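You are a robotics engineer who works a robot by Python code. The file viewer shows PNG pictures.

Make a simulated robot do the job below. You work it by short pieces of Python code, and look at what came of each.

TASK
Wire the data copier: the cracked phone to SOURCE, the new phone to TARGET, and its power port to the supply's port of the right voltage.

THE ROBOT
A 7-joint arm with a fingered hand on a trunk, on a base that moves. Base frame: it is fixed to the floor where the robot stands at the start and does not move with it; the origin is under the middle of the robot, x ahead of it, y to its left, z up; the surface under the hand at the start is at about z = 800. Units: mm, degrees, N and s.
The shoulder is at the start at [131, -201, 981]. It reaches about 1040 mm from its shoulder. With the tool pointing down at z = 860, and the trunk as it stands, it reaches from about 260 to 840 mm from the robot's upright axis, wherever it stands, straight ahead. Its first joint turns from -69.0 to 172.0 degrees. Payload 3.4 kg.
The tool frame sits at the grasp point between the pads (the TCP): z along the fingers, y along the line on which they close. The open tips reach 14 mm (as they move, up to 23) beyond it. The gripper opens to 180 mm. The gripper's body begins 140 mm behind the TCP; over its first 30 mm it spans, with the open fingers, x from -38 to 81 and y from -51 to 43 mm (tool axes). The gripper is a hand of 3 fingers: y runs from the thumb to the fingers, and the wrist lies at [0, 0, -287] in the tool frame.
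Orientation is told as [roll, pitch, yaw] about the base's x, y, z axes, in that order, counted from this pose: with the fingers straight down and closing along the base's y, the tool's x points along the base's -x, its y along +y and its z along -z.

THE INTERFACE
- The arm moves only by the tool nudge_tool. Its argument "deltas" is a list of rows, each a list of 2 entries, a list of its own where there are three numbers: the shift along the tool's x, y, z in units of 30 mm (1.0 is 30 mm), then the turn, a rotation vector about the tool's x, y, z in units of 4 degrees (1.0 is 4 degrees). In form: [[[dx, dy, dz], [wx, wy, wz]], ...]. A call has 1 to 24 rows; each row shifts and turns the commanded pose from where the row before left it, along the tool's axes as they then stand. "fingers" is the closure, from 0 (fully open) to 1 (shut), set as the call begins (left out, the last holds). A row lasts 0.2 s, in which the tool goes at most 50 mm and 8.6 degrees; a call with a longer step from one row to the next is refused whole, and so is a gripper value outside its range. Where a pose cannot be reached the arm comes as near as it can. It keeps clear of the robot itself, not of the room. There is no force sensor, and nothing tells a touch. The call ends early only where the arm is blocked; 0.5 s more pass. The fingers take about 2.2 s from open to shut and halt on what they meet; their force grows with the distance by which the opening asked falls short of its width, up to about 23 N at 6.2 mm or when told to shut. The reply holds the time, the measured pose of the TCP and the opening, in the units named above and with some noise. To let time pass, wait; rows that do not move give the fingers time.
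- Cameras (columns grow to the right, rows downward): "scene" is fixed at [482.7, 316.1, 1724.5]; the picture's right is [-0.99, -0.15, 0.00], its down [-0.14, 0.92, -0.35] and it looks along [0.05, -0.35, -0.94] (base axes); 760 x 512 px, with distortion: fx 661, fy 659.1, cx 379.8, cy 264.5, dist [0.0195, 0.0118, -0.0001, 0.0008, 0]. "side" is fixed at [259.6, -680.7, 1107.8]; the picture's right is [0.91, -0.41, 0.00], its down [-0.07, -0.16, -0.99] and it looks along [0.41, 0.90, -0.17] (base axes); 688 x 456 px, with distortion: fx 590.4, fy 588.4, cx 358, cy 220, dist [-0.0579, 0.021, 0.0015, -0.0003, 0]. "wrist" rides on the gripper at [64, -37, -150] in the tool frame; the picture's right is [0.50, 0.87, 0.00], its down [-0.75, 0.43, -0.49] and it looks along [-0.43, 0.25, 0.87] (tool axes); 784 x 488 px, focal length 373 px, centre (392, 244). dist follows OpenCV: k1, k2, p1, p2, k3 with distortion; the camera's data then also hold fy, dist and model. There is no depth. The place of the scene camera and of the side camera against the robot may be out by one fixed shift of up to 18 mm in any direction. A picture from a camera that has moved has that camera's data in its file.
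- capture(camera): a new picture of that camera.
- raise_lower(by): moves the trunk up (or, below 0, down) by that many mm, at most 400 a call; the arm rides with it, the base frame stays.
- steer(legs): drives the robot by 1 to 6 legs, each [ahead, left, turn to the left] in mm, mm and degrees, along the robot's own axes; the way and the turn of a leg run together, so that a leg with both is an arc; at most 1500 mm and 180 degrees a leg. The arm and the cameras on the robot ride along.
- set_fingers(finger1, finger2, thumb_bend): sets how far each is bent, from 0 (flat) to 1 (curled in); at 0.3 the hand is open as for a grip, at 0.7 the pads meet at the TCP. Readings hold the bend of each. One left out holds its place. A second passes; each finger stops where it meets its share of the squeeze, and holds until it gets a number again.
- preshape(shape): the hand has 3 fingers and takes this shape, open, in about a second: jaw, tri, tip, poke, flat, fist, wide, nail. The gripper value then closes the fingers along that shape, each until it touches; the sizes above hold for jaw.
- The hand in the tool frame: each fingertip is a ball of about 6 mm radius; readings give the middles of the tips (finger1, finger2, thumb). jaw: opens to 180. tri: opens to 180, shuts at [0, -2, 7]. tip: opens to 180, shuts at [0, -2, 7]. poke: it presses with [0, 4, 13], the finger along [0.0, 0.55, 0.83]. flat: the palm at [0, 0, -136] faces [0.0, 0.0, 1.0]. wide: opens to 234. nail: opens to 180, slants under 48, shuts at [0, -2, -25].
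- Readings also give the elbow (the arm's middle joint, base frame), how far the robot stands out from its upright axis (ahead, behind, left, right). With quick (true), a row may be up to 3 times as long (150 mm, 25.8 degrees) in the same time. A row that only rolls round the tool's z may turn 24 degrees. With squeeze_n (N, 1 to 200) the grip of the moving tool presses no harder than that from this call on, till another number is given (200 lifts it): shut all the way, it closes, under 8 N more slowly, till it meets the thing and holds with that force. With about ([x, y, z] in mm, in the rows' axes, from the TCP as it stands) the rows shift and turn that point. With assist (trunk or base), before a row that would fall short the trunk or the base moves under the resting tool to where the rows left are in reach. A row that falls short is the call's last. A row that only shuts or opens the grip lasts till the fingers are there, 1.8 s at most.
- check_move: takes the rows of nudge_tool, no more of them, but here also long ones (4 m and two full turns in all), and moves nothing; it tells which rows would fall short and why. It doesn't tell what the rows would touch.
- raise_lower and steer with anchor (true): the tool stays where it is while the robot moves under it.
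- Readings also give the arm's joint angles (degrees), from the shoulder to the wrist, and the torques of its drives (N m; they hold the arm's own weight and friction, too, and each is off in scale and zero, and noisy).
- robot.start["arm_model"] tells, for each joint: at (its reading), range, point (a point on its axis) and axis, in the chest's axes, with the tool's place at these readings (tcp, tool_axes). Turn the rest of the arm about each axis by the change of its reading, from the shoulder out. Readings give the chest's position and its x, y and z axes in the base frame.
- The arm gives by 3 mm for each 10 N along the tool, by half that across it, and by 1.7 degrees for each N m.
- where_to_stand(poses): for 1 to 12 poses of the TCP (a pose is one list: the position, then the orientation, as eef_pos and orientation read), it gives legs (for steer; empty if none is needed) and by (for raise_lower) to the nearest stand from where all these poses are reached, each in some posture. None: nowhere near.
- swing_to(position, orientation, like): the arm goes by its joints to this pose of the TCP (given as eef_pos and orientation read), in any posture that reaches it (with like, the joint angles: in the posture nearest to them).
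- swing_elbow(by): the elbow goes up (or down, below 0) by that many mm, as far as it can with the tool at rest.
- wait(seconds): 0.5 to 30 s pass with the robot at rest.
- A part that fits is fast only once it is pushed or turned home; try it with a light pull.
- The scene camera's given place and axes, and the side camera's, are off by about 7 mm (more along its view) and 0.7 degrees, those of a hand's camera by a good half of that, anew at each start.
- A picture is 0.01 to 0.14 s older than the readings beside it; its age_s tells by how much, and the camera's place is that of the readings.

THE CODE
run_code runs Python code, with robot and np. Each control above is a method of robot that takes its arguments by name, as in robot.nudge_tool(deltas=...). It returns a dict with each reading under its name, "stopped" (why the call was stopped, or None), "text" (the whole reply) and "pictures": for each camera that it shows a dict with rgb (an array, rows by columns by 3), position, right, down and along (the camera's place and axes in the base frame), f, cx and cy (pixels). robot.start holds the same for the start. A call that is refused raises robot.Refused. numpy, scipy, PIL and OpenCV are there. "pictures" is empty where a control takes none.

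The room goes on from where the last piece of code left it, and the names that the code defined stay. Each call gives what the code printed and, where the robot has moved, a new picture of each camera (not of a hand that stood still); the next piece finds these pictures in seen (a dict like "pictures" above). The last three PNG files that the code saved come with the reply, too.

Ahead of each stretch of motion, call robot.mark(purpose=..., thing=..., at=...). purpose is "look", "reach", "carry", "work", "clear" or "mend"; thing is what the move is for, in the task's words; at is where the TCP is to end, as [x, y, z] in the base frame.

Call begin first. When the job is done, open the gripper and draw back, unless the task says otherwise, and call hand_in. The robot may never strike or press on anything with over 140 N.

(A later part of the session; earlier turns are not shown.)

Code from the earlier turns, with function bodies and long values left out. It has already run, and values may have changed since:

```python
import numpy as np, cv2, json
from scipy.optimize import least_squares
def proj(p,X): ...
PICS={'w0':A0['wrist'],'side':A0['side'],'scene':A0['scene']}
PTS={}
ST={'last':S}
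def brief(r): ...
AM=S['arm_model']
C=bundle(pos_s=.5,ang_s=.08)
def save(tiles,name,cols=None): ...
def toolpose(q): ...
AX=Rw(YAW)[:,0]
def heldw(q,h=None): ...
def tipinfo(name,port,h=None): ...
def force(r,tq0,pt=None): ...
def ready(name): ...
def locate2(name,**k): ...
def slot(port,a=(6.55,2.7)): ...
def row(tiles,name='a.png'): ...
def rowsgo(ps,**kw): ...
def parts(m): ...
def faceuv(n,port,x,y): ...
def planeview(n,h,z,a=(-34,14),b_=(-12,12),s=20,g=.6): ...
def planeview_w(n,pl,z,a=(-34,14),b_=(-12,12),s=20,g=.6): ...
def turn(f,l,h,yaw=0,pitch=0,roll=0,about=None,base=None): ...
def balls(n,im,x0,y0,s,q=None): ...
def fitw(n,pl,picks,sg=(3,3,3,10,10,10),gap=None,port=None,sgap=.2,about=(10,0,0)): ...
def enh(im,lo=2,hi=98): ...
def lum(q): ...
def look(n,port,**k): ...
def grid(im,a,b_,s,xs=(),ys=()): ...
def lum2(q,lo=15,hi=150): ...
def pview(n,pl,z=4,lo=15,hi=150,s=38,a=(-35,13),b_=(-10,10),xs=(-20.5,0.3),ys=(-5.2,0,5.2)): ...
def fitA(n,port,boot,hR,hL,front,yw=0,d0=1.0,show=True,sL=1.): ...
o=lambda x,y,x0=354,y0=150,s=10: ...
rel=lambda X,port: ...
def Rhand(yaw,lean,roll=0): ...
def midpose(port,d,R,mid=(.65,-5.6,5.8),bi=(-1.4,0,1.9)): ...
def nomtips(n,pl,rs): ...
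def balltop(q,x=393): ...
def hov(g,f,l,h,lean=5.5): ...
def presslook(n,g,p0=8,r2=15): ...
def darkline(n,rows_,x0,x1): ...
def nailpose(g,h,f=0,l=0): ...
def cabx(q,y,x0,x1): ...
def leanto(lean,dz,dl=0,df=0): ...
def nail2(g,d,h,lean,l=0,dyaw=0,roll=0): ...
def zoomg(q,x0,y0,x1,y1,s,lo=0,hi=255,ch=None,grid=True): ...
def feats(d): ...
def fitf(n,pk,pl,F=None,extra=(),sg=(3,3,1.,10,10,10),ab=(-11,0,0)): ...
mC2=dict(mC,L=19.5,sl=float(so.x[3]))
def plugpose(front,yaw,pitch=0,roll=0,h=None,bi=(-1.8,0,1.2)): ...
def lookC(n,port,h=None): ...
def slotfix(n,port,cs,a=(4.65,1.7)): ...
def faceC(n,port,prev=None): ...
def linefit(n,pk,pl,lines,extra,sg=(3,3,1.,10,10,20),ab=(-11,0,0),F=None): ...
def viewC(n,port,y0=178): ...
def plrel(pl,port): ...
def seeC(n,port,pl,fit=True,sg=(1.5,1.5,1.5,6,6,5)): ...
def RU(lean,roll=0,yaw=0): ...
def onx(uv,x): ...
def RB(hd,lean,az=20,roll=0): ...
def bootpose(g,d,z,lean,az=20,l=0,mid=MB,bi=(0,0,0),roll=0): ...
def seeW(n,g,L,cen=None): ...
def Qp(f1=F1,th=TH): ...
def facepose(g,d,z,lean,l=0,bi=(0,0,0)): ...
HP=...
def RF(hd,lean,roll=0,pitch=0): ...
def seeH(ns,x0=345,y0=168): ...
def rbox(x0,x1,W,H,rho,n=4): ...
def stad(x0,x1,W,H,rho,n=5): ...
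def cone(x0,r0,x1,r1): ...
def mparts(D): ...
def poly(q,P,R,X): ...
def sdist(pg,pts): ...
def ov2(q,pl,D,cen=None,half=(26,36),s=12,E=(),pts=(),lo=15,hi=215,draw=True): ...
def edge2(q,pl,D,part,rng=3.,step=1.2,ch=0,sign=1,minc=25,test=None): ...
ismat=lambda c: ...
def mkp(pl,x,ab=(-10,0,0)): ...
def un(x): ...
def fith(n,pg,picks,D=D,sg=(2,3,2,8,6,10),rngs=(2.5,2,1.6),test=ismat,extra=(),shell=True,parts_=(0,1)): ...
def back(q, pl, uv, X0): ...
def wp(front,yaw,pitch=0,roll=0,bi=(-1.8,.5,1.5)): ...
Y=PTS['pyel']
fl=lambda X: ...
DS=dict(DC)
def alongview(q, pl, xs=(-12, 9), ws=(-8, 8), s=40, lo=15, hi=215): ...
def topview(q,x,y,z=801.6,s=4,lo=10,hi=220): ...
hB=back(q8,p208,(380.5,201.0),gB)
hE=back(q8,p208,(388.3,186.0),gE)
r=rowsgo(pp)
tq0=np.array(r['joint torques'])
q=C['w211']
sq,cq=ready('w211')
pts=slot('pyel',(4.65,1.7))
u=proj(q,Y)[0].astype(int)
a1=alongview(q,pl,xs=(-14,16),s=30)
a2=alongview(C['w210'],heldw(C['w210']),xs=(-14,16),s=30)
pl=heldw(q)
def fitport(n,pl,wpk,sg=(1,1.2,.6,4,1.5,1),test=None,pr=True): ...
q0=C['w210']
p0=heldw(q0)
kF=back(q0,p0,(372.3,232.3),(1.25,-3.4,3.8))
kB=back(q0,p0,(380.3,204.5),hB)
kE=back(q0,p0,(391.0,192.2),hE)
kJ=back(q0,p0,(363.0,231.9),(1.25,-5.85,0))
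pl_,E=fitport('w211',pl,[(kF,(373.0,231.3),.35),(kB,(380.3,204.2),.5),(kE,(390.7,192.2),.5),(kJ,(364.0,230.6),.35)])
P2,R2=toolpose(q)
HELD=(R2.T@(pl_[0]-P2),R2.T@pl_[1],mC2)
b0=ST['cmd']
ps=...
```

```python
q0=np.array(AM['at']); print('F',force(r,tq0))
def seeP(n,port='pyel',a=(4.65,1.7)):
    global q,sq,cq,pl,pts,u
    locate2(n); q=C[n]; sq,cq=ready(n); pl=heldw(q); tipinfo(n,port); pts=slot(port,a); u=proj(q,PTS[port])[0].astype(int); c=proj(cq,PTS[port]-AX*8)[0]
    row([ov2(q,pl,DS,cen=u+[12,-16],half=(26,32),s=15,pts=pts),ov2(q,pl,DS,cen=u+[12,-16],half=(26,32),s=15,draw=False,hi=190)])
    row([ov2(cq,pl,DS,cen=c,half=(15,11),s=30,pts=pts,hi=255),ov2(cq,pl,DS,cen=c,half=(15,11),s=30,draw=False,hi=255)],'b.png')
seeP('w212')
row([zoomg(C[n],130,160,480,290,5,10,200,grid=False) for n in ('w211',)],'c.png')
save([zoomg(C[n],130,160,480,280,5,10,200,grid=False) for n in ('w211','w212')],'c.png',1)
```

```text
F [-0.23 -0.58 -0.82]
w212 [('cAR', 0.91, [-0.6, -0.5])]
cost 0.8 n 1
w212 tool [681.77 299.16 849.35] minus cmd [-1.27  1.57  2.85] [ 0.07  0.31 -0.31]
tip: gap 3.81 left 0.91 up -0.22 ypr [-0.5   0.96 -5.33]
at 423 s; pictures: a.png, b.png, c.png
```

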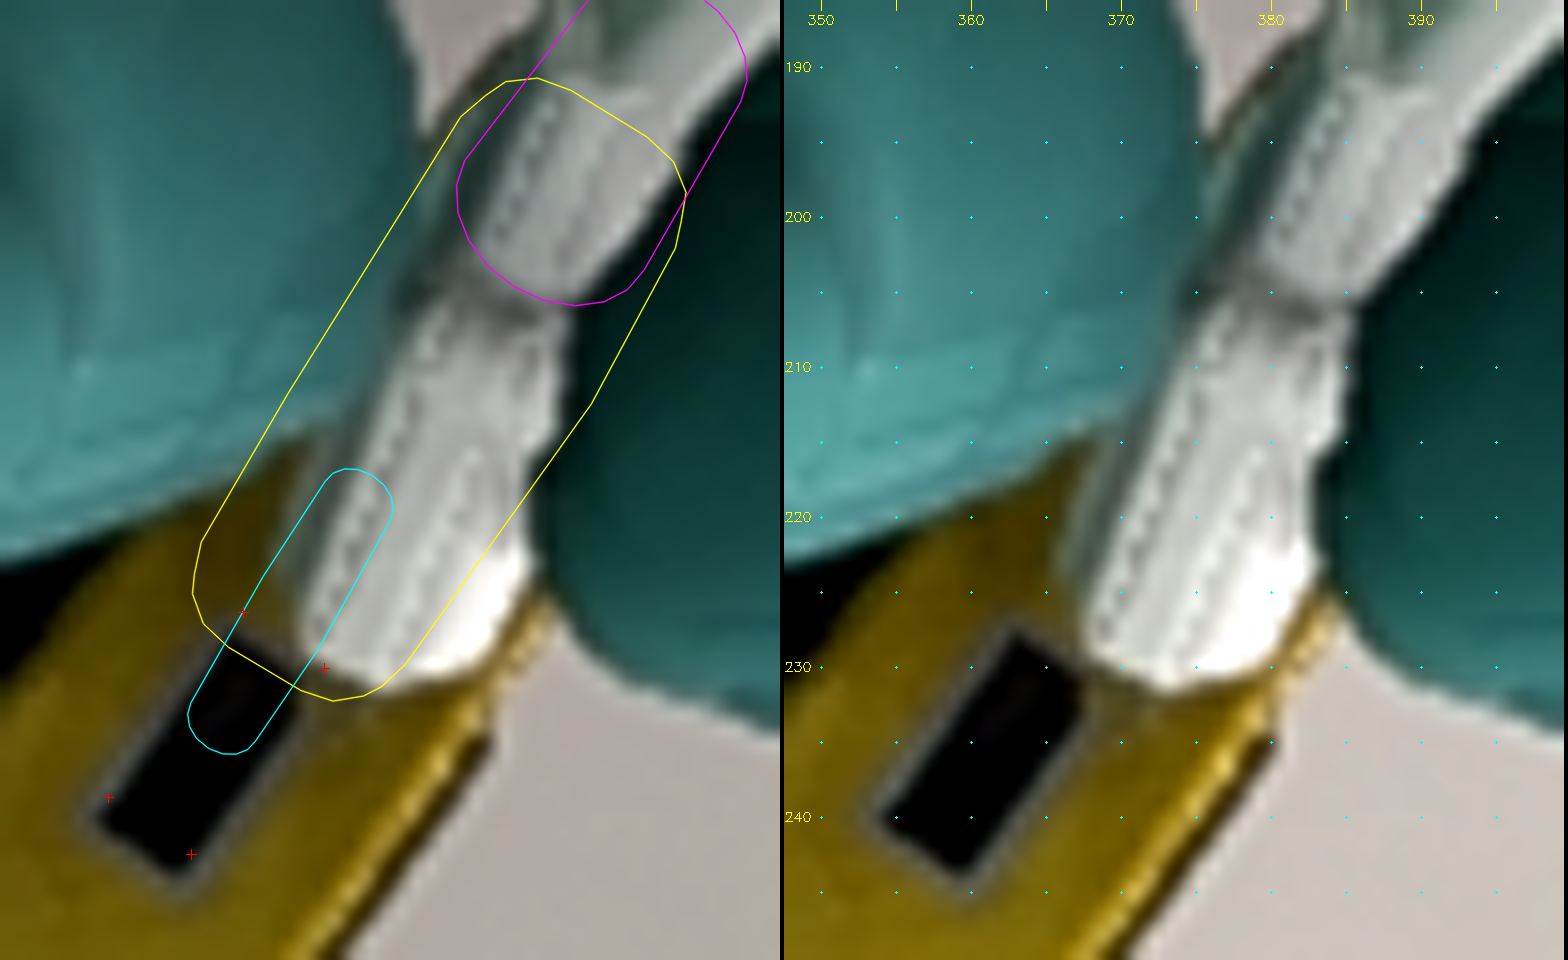

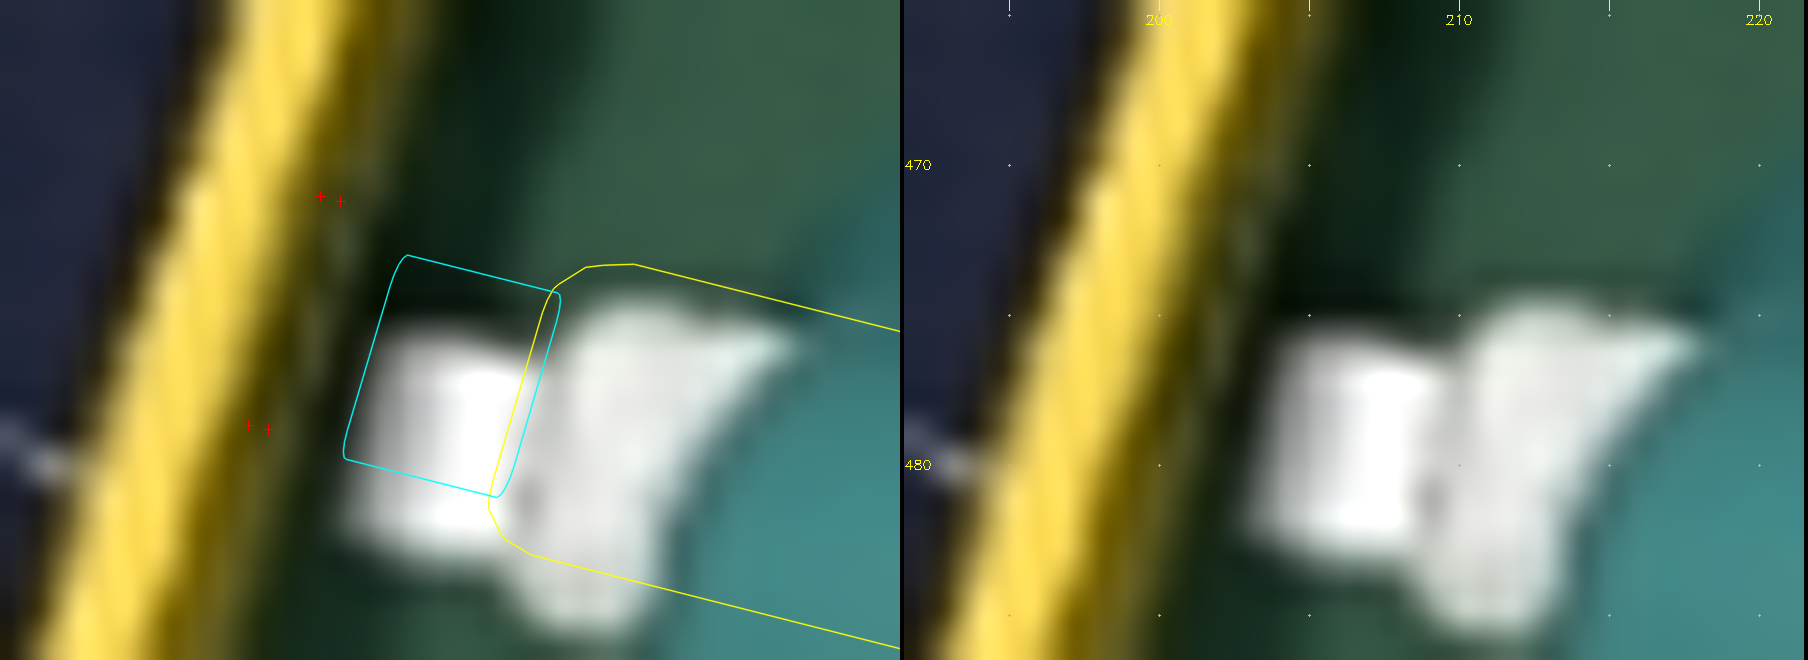

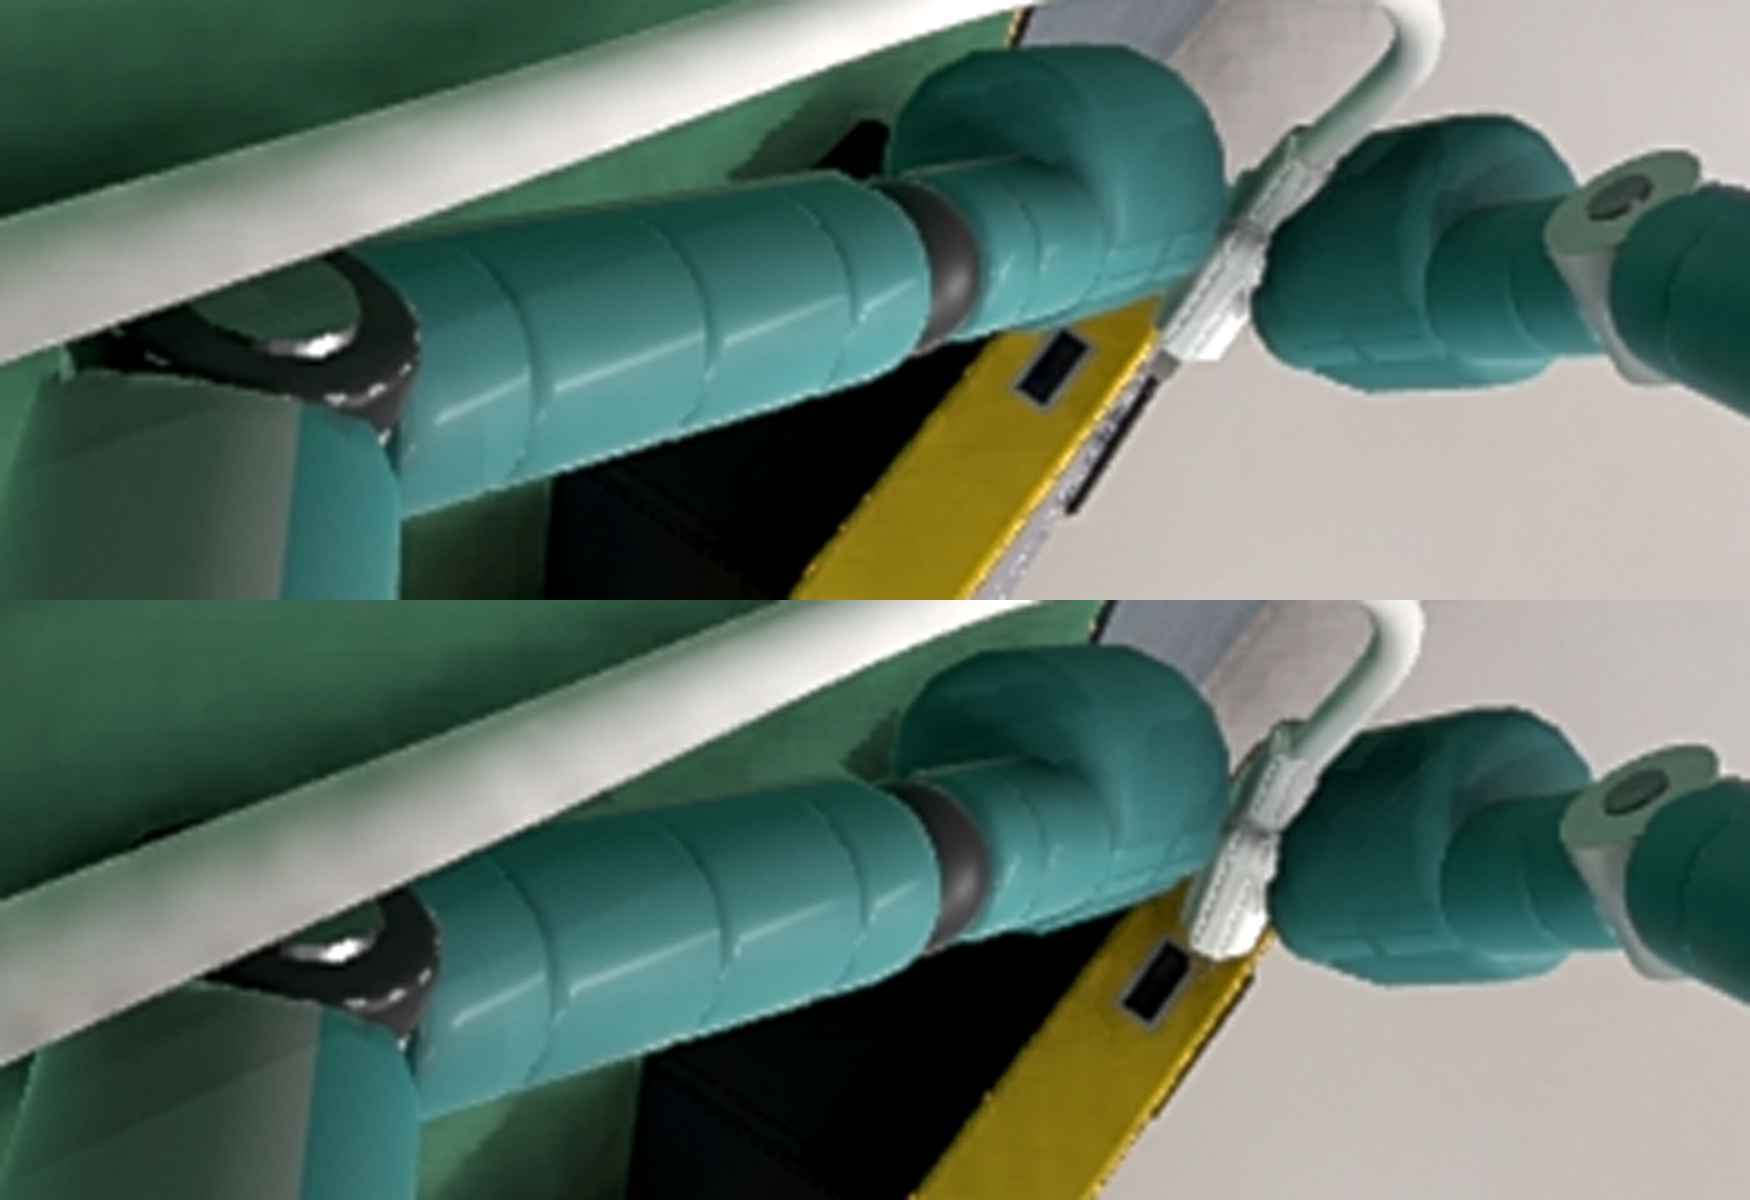

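```python
slotfix('w212','pyel',[(353.5,240.1),(362.9,227.2),(359.3,244.4),None])
pl=heldw(q)
pg=mkp(pl,[0,1.0,1.4,4,-8,0],ab=(-10,0,0))
pl_,E=fitport('w212',pg,[(kF,(379.4,229.6),.5),(kB,(380.6,204.0),.5),(kE,(387.3,191.3),.5),(kJ,(371.0,230.7),.4),((1.25,-3.4,-3.8),(365.6,223.0),.6)],sg=(1,1.5,2,5,6,3),test=lambda c:c[1]>1.1*c[2] and c[1]>1.15*c[0])
P2,R2=toolpose(q); H212=(R2.T@(pl_[0]-P2),R2.T@pl_[1],mC2); tipinfo('w212','pyel',H212)
T=P2+PICS['w212']['tips'][[0,2]]@R2.T; print('tips in plug',((T-pl_[0])@pl_[1]).round(1).tolist())
row([ov2(q,pl_,DS,cen=u+[12,-16],half=(26,32),s=14,pts=pts),ov2(cq,pl_,DS,cen=(210,478),half=(14,11),s=30,pts=pts,hi=255,E=E)])
a1=alongview(q,pl_,xs=(-16,16),s=30); row([a1[0]],'b.png')
print('knuckle',(P2+R2@np.array([0,-56,-70])).round(1))
```

```text
slot px off [[-1.3, 1.4], [-0.9, 0.8], [-1.0, 1.9]]
y [-1.94 -0.66 -0.5   2.32  1.45 -2.9 ] res [-0.6  0.2  0.6  0.8  1.2  1.2  1.   0.9  0.4  0.3  0.5  0.6  0.7 -0.1  0.   0.  -0.1  0.1  0.2 -0.   0.2 -0.  -0.3  1.1  0.5 -0.7 -0.2  0.4  0.2 -1.7  0.
  0.   1.3 -1.9 -0.4 -0.2  0.5  0.2 -1. ] [13, 10]
tip: gap 6.39 left 3.93 up 2.76 ypr [ 6.18 -5.58 -8.25]
tips in plug [[-12.2, -2.3, 7.8], [-13.7, -0.4, -10.3]]
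view angle about axis 3.9 off axis 30.8
knuckle [637.4 231.6 811.4]
at 423 s; pictures: a.png, b.png
```

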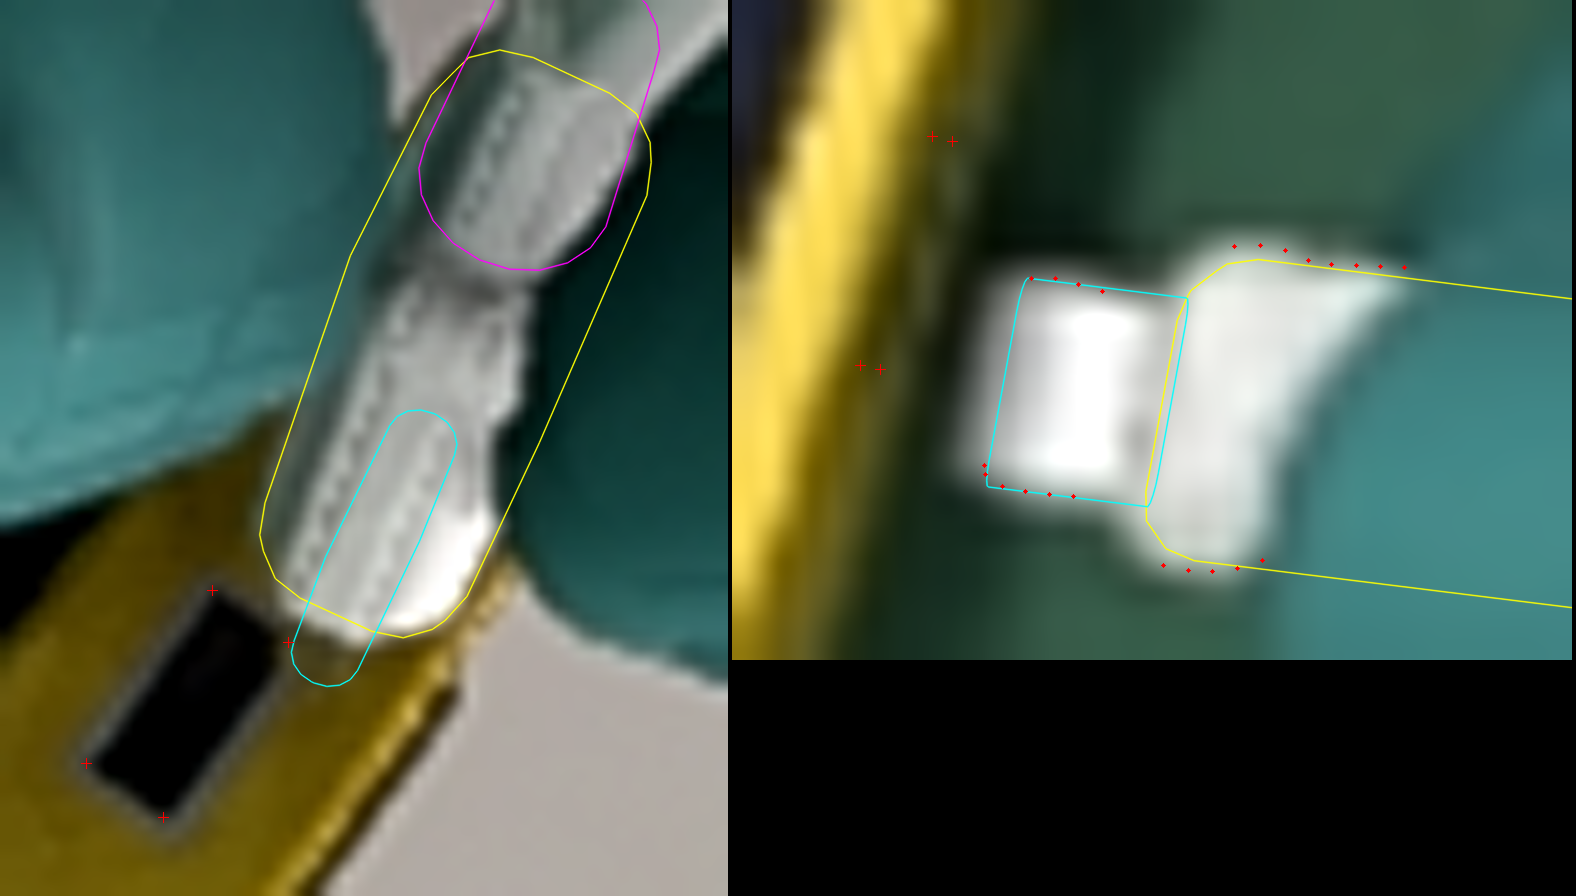

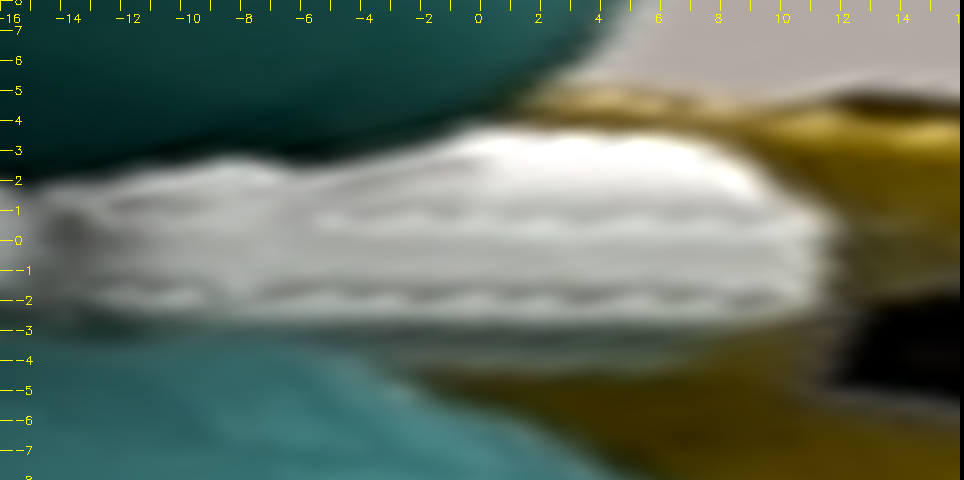

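```python
H211=HELD; HELD=H212; b0=ST['cmd']
ps=[turn(0,-1.5,-.3,yaw=-2.4,pitch=3,base=b0),turn(0.3,-3.2,-1.6,yaw=-4.8,pitch=5.6,base=b0),turn(1,-3.9,-2.4,yaw=-5.6,pitch=6.5,base=b0)]
print([(p_+R_@np.array([0,-56,-70])).round(1) for p_,R_ in [b0]+ps],[(p_+R_@np.array(HP['f2tip'])).round(1) for p_,R_ in ps])
robot.mark(purpose='carry',thing='small plug of the white cable',at=[float(x) for x in ps[-1][0]])
r=rowsgo(ps); brief(r); print('F',force(r,tq0))
seeP('w213')
save([zoomg(C[n],130,160,480,280,5,10,200,grid=False) for n in ('w212','w213')],'c.png',1)
```

```text
[array([639.7, 229. , 808.3]), array([635. , 230.5, 811.3]), array([631. , 232. , 812.9]), array([630.4, 232.3, 813.1])] [array([781.5, 228.6, 918.4]), array([782. , 223.3, 913.2]), array([782.8, 221.3, 911.1])]
{'stopped': None, 'clock': 423.8, 'eef_pos': [682.9, 296.2, 848.3], 'orientation': [73.6, 2.9, -39.0], 'bend': [0.72, 0.0, 0.66], 'fingertips': [[-1.5, -0.6, 3.8], [-120.0, 68.9, -16.4], [-0.7, -17.6, 7.7]], 'joint angles': [110.0, 42.9, -100.5, 84.8, -24.9, 9.9, 114.3], 'joint torques': [24.94, 0.41, 10.24, -0.12, 0.38, -0.3, -0.05], 'elbow': [236.6, -155.3, 952.9]}
F [ 1.16  0.92 -0.46]
w213 [('cAR', 0.99, [-0.4, -0.3])]
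cost 0.4 n 1
w213 tool [682.42 296.51 849.16] minus cmd [-1.73  0.77  2.58] [ 0.22 -0.13  0.09]
tip: gap 5.30 left -1.35 up 0.23 ypr [ 0.96  0.45 -7.37]
at 424 s; pictures: scene, wrist, side, a.png, b.png, c.png
```

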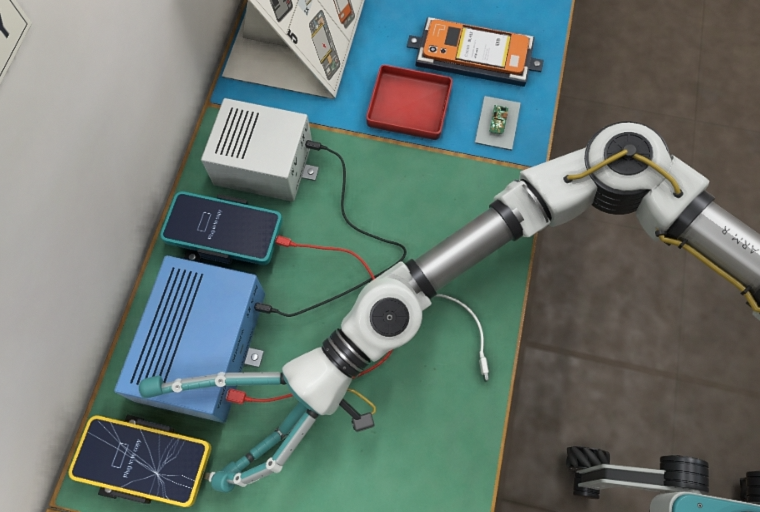

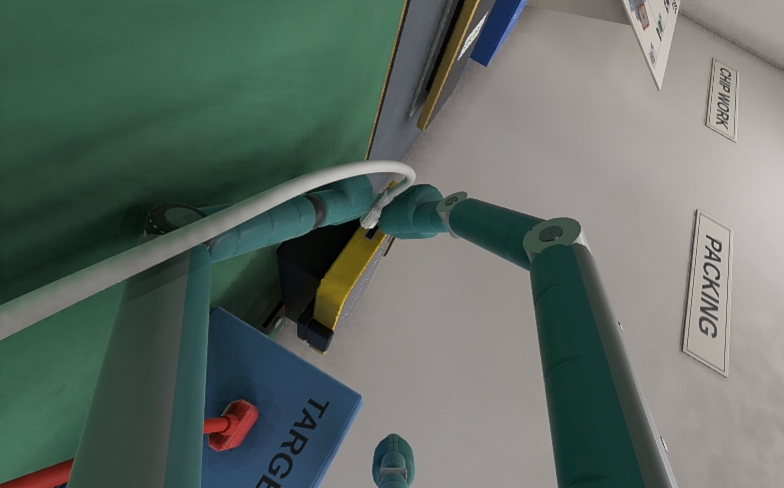

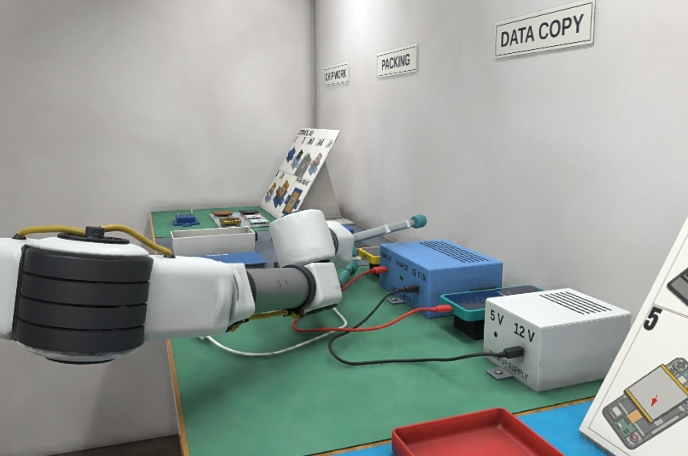

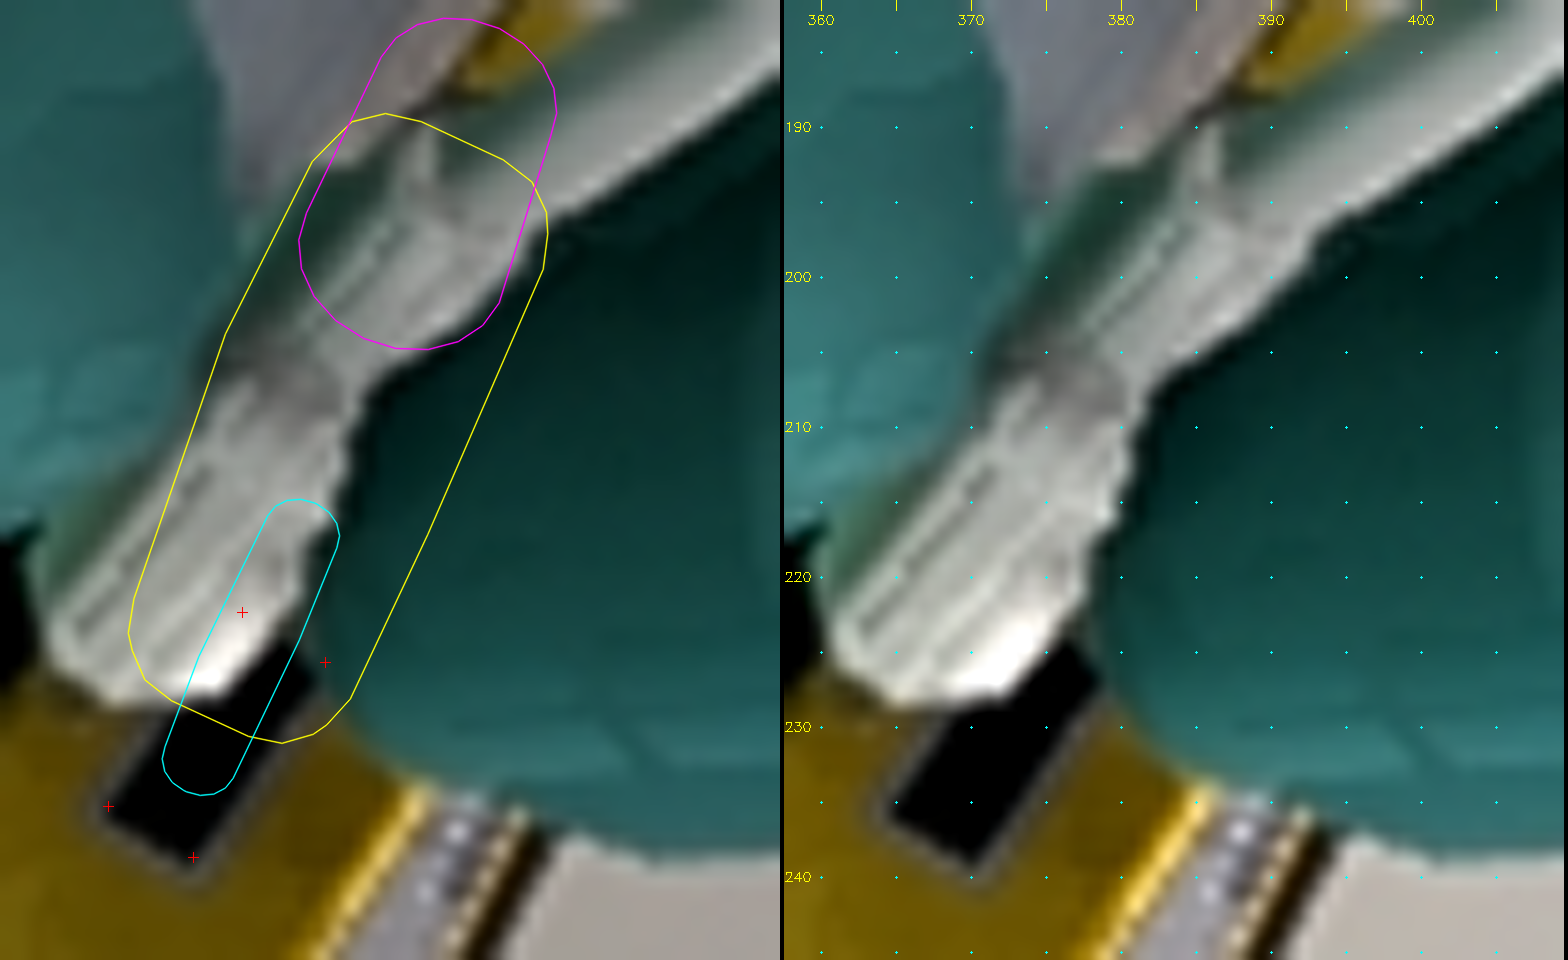

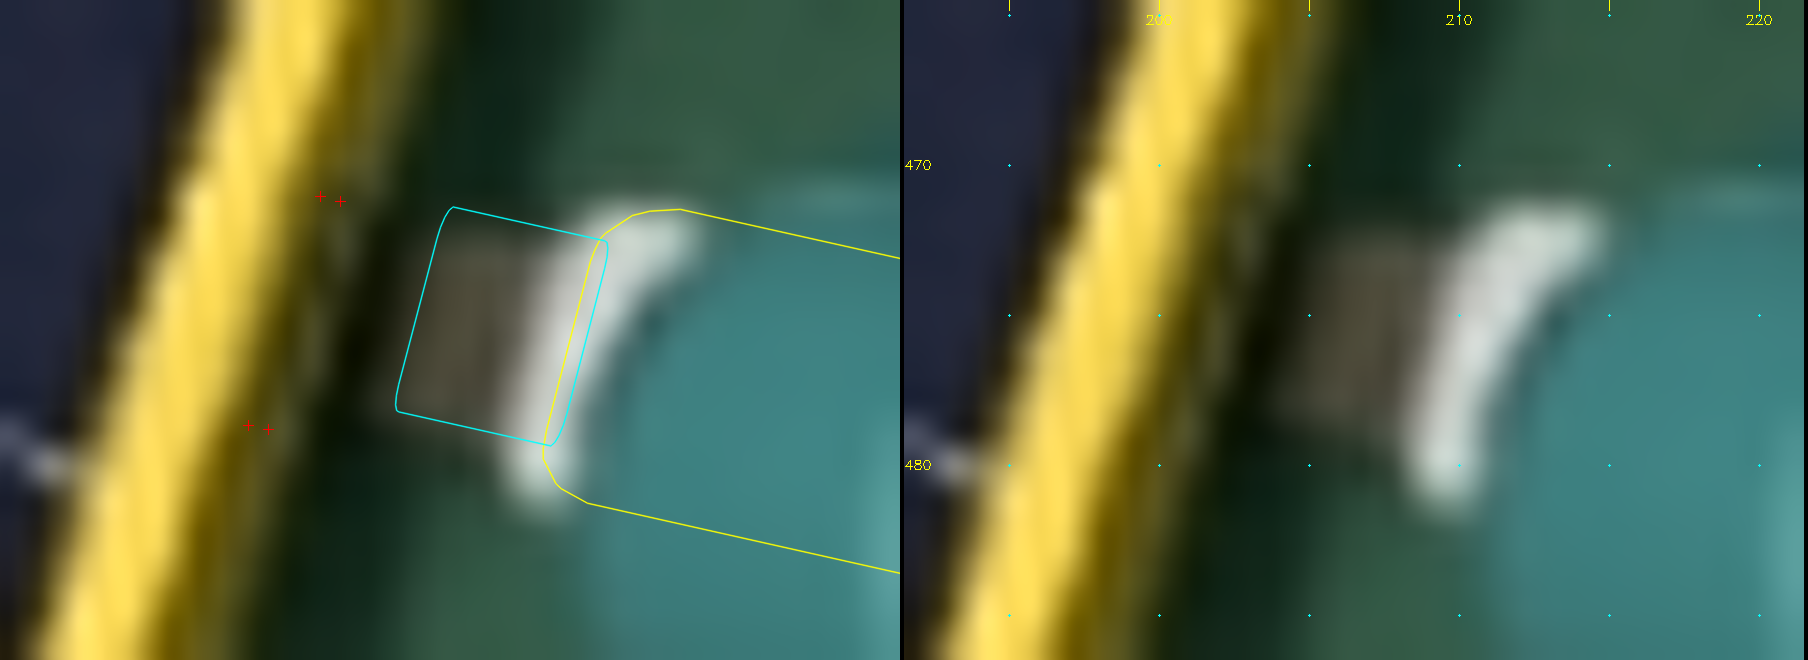

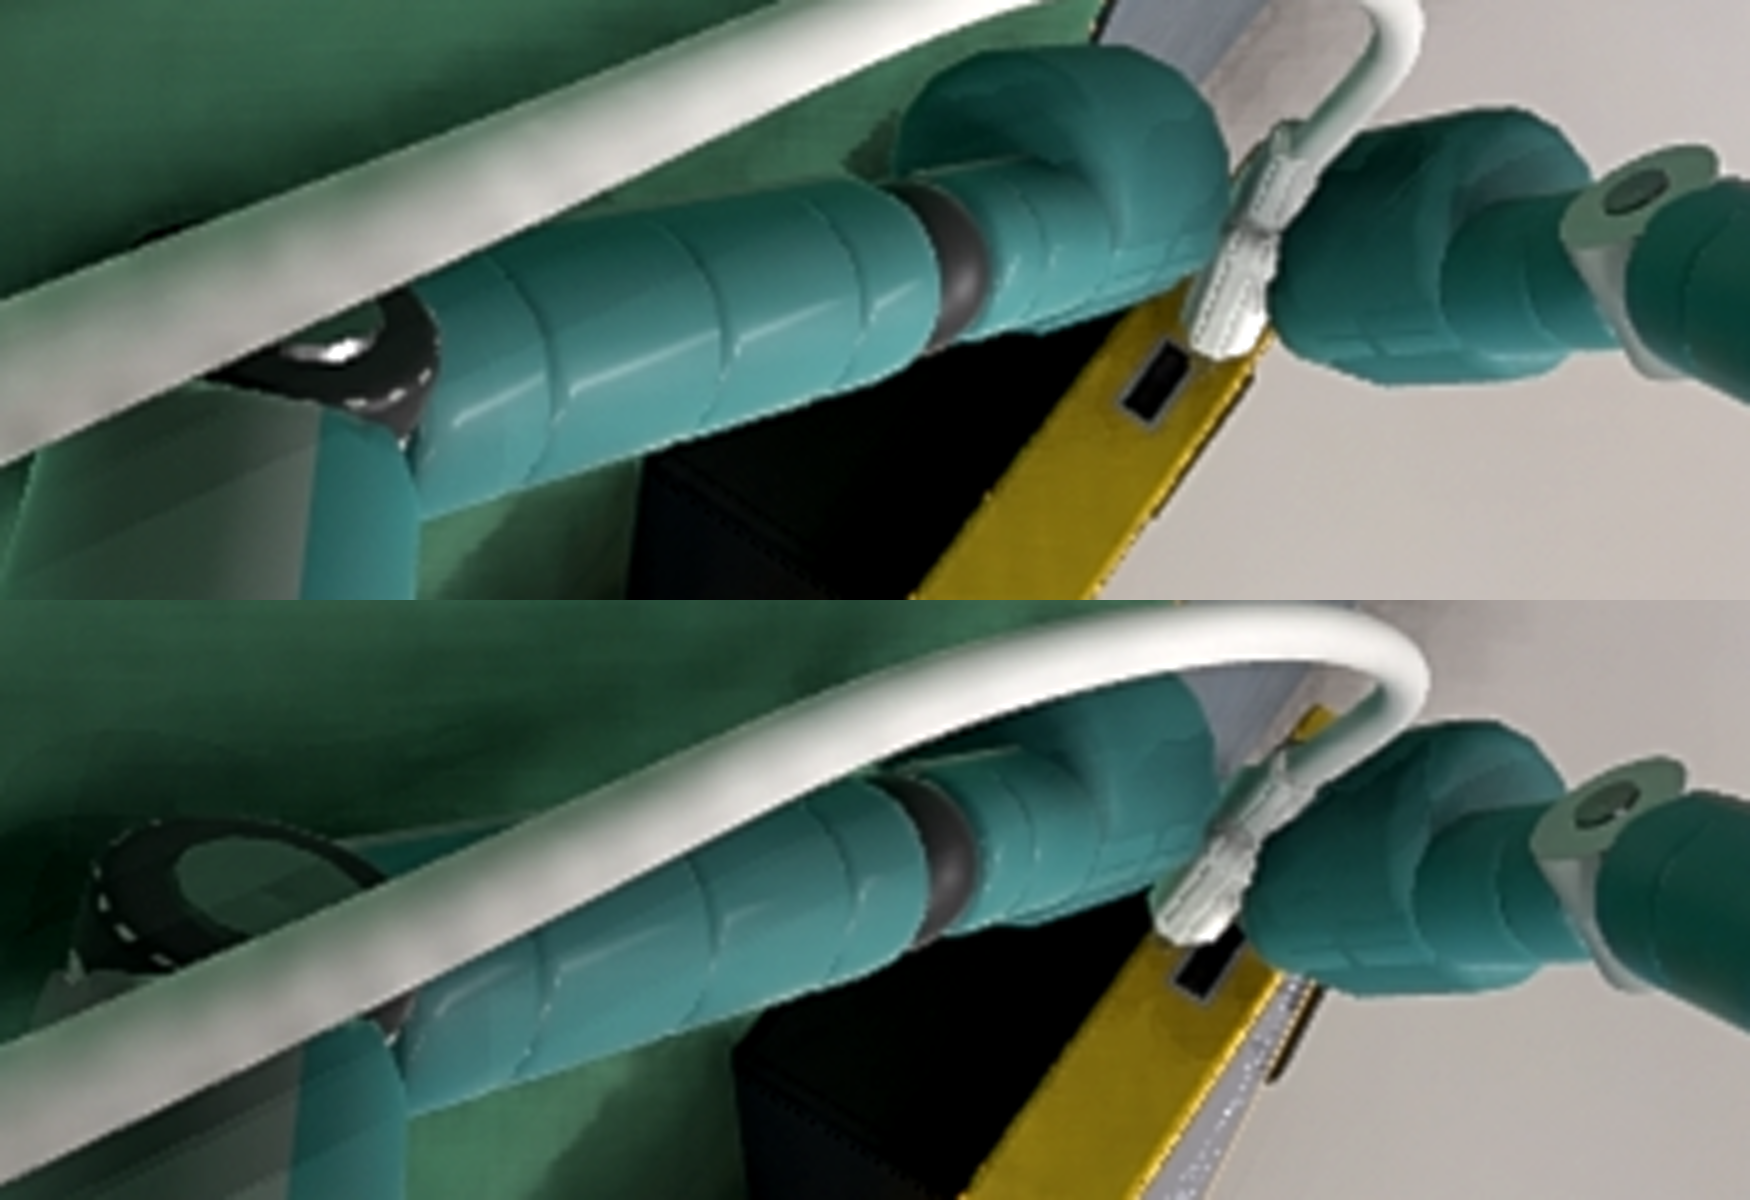

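```python
slotfix('w213','pyel',[(364.3,235.6),None,(370.2,239.4),(378.7,226.7)])
pl=heldw(q)
pg=mkp(pl,[0,0,-2.5,1,14,6],ab=(-10,0,0))
wpk=[(kF,(371.8,228.3),.5),(kB,(378.0,205.8),.6),(kE,(387.3,195.6),.5),(kJ,(362.8,226.6),.4),((1.25,-3.4,-3.8),(359.3,218.6),.6)]
spk=[((7.8,-4.15,0),(205.9,472.0),.6),((7.8,4.15,0),(204.0,478.5),.6),((1.25,0,3.8),(209.0,476.4),.5),((-1,-5.9,1),(212.8,471.2),.5),((0,5.9,1),(209.8,481.9),.5)]
def fit2(pg,wpk,spk,sg=(1.5,1.5,2,6,8,6)):
    f=lambda y:np.r_[np.concatenate([(proj(c_,mkp(pg,y)[0]+mkp(pg,y)[1]@np.array(X,float))[0]-uv)/s for c_,L in ((q,wpk),(cq,spk)) for X,uv,s in L]),y/sg]
    so=least_squares(f,np.zeros(6),loss='soft_l1'); print('y',so.x.round(2),'sd',np.sqrt(np.diag(np.linalg.inv(so.jac.T@so.jac))).round(2),'res',so.fun[:-6].round(1)); return mkp(pg,so.x)
pl_=fit2(pg,wpk,spk)
P2,R2=toolpose(q); H213=(R2.T@(pl_[0]-P2),R2.T@pl_[1],mC2); tipinfo('w213','pyel',H213)
T=P2+PICS['w213']['tips'][[0,2]]@R2.T; print('tips in plug',((T-pl_[0])@pl_[1]).round(1).tolist())
for h_ in (H211,H212,H213): print('a',h_[1][:,0].round(3),'n',h_[1][:,2].round(3),'front',h_[0].round(1),'knuckle',(39.05+(np.array([0,-56,-70])-h_[0])@h_[1][:,2]).round(1))
row([ov2(q,pl_,DS,cen=u+[2,-16],half=(26,32),s=14,pts=pts),ov2(cq,pl_,DS,cen=(210,478),half=(14,11),s=30,pts=pts,hi=255)])
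a1=alongview(q,pl_,xs=(-16,16),s=30); row([a1[0]],'b.png')
print('knuckle',(P2+R2@np.array([0,-56,-70])).round(1))
```

```text
slot px off [[-0.5, 0.3], [-0.2, 0.7], [-0.5, 1.0]]
y [ 1.67  0.09  0.74 -0.11 -5.4   3.64] sd [0.32 0.2  0.22 0.91 0.53 2.9 ] res [ 0.5 -0.8 -0.4 -1.   0.2  0.4 -0.6  0.6  0.2  0.7  0.7  0.4  0.6  1.   0.1 -0.4  0.1  1.4 -0.7 -0.8]
tip: gap 4.07 left -0.27 up -4.18 ypr [2.81 9.02 2.31]
tips in plug [[-14.1, -2.3, 7.7], [-13.3, -2.8, -9.7]]
a [-0.86  0.07  0.5 ] n [-0.01  0.99 -0.15] front [-11.5  -6.1  14.2] knuckle 2.0
a [-0.8   0.2   0.56] n [ 0.12  0.98 -0.18] front [-9.2 -4.  13.8] knuckle 4.1
a [-0.78  0.06  0.62] n [-0.1   0.97 -0.22] front [-10.3  -6.7  16. ] knuckle 8.9
view angle about axis 0.2 off axis 28.1
knuckle [628.6 233.5 815.3]
at 424 s; pictures: a.png, b.png
```

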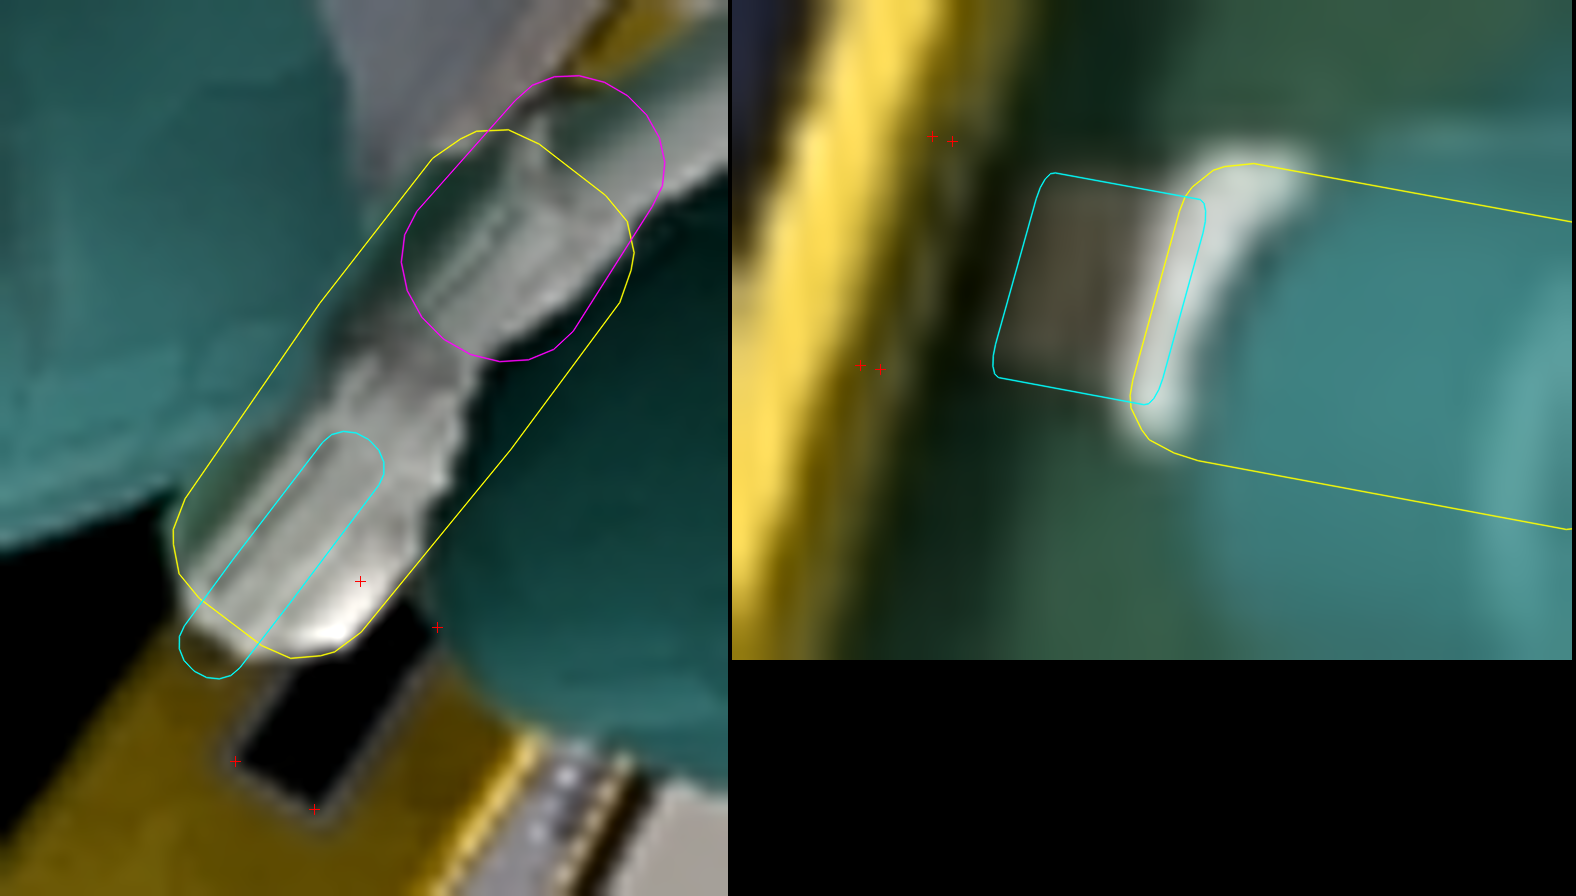

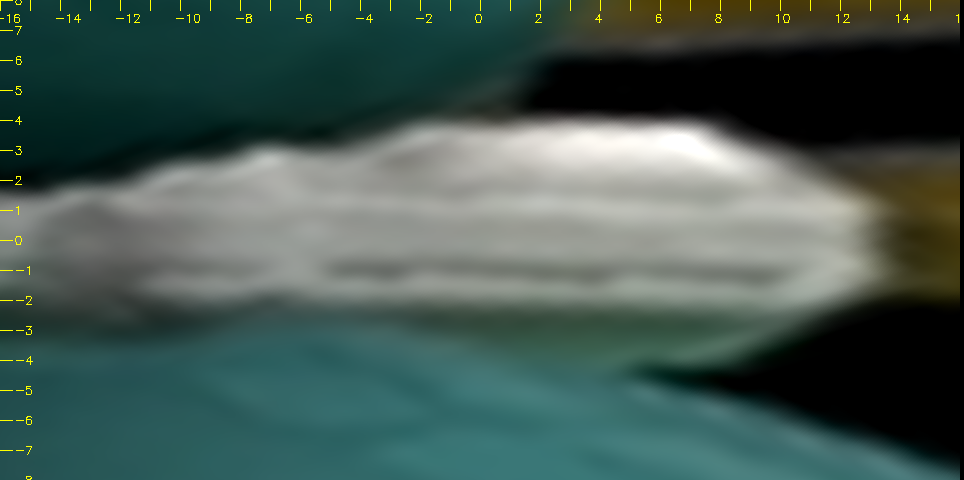

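```python
pl_=mkp(pl_,[0,0,0,0,.6,-4.5],ab=(0,0,0)); HELD=(R2.T@(pl_[0]-P2),R2.T@pl_[1],mC2); tipinfo('w213','pyel'); b0=ST['cmd']
ps=[turn(.5,.1,2.2,yaw=-.8,pitch=-1,roll=.2,base=b0),turn(1.3,.25,4.0,yaw=-1.8,pitch=-2.4,roll=.5,base=b0),turn(1.8,.3,4.8,yaw=-2.3,pitch=-3.2,roll=.7,base=b0)]
print([(p_+R_@np.array([0,-56,-70])).round(1) for p_,R_ in [b0]+ps])
r=rowsgo(ps); brief(r); print('F',force(r,tq0))
seeP('w214')
```

```text
tip: gap 4.08 left -0.36 up -4.26 ypr [ 2.09  9.59 -2.25]
[array([630.4, 232.3, 813.1]), array([630.3, 233.5, 813.8]), array([630.6, 235.1, 813.4]), array([630.9, 235.8, 813. ])]
{'stopped': None, 'clock': 424.8, 'eef_pos': [685.6, 296.3, 852.9], 'orientation': [75.7, 1.3, -41.3], 'bend': [0.72, 0.0, 0.66], 'fingertips': [[-1.5, -0.6, 3.8], [-120.0, 68.9, -16.4], [-0.7, -17.6, 7.7]], 'joint angles': [108.3, 43.2, -99.0, 86.9, -26.1, 4.9, 113.3], 'joint torques': [24.07, 1.31, 10.77, -0.3, 0.21, -0.44, -0.11], 'elbow': [231.1, -156.2, 942.7]}
F [ 1.33  0.32 -0.49]
w214 [('cAR', 0.99, [-0.7, -0.0])]
cost 0.6 n 1
w214 tool [684.96 297.77 852.98] minus cmd [-0.18  0.98  2.99] [0.43 0.43 0.07]
tip: gap 0.66 left -0.11 up 0.72 ypr [-0.12  6.95 -1.49]
at 425 s; pictures: scene, wrist, side, a.png, b.png
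```

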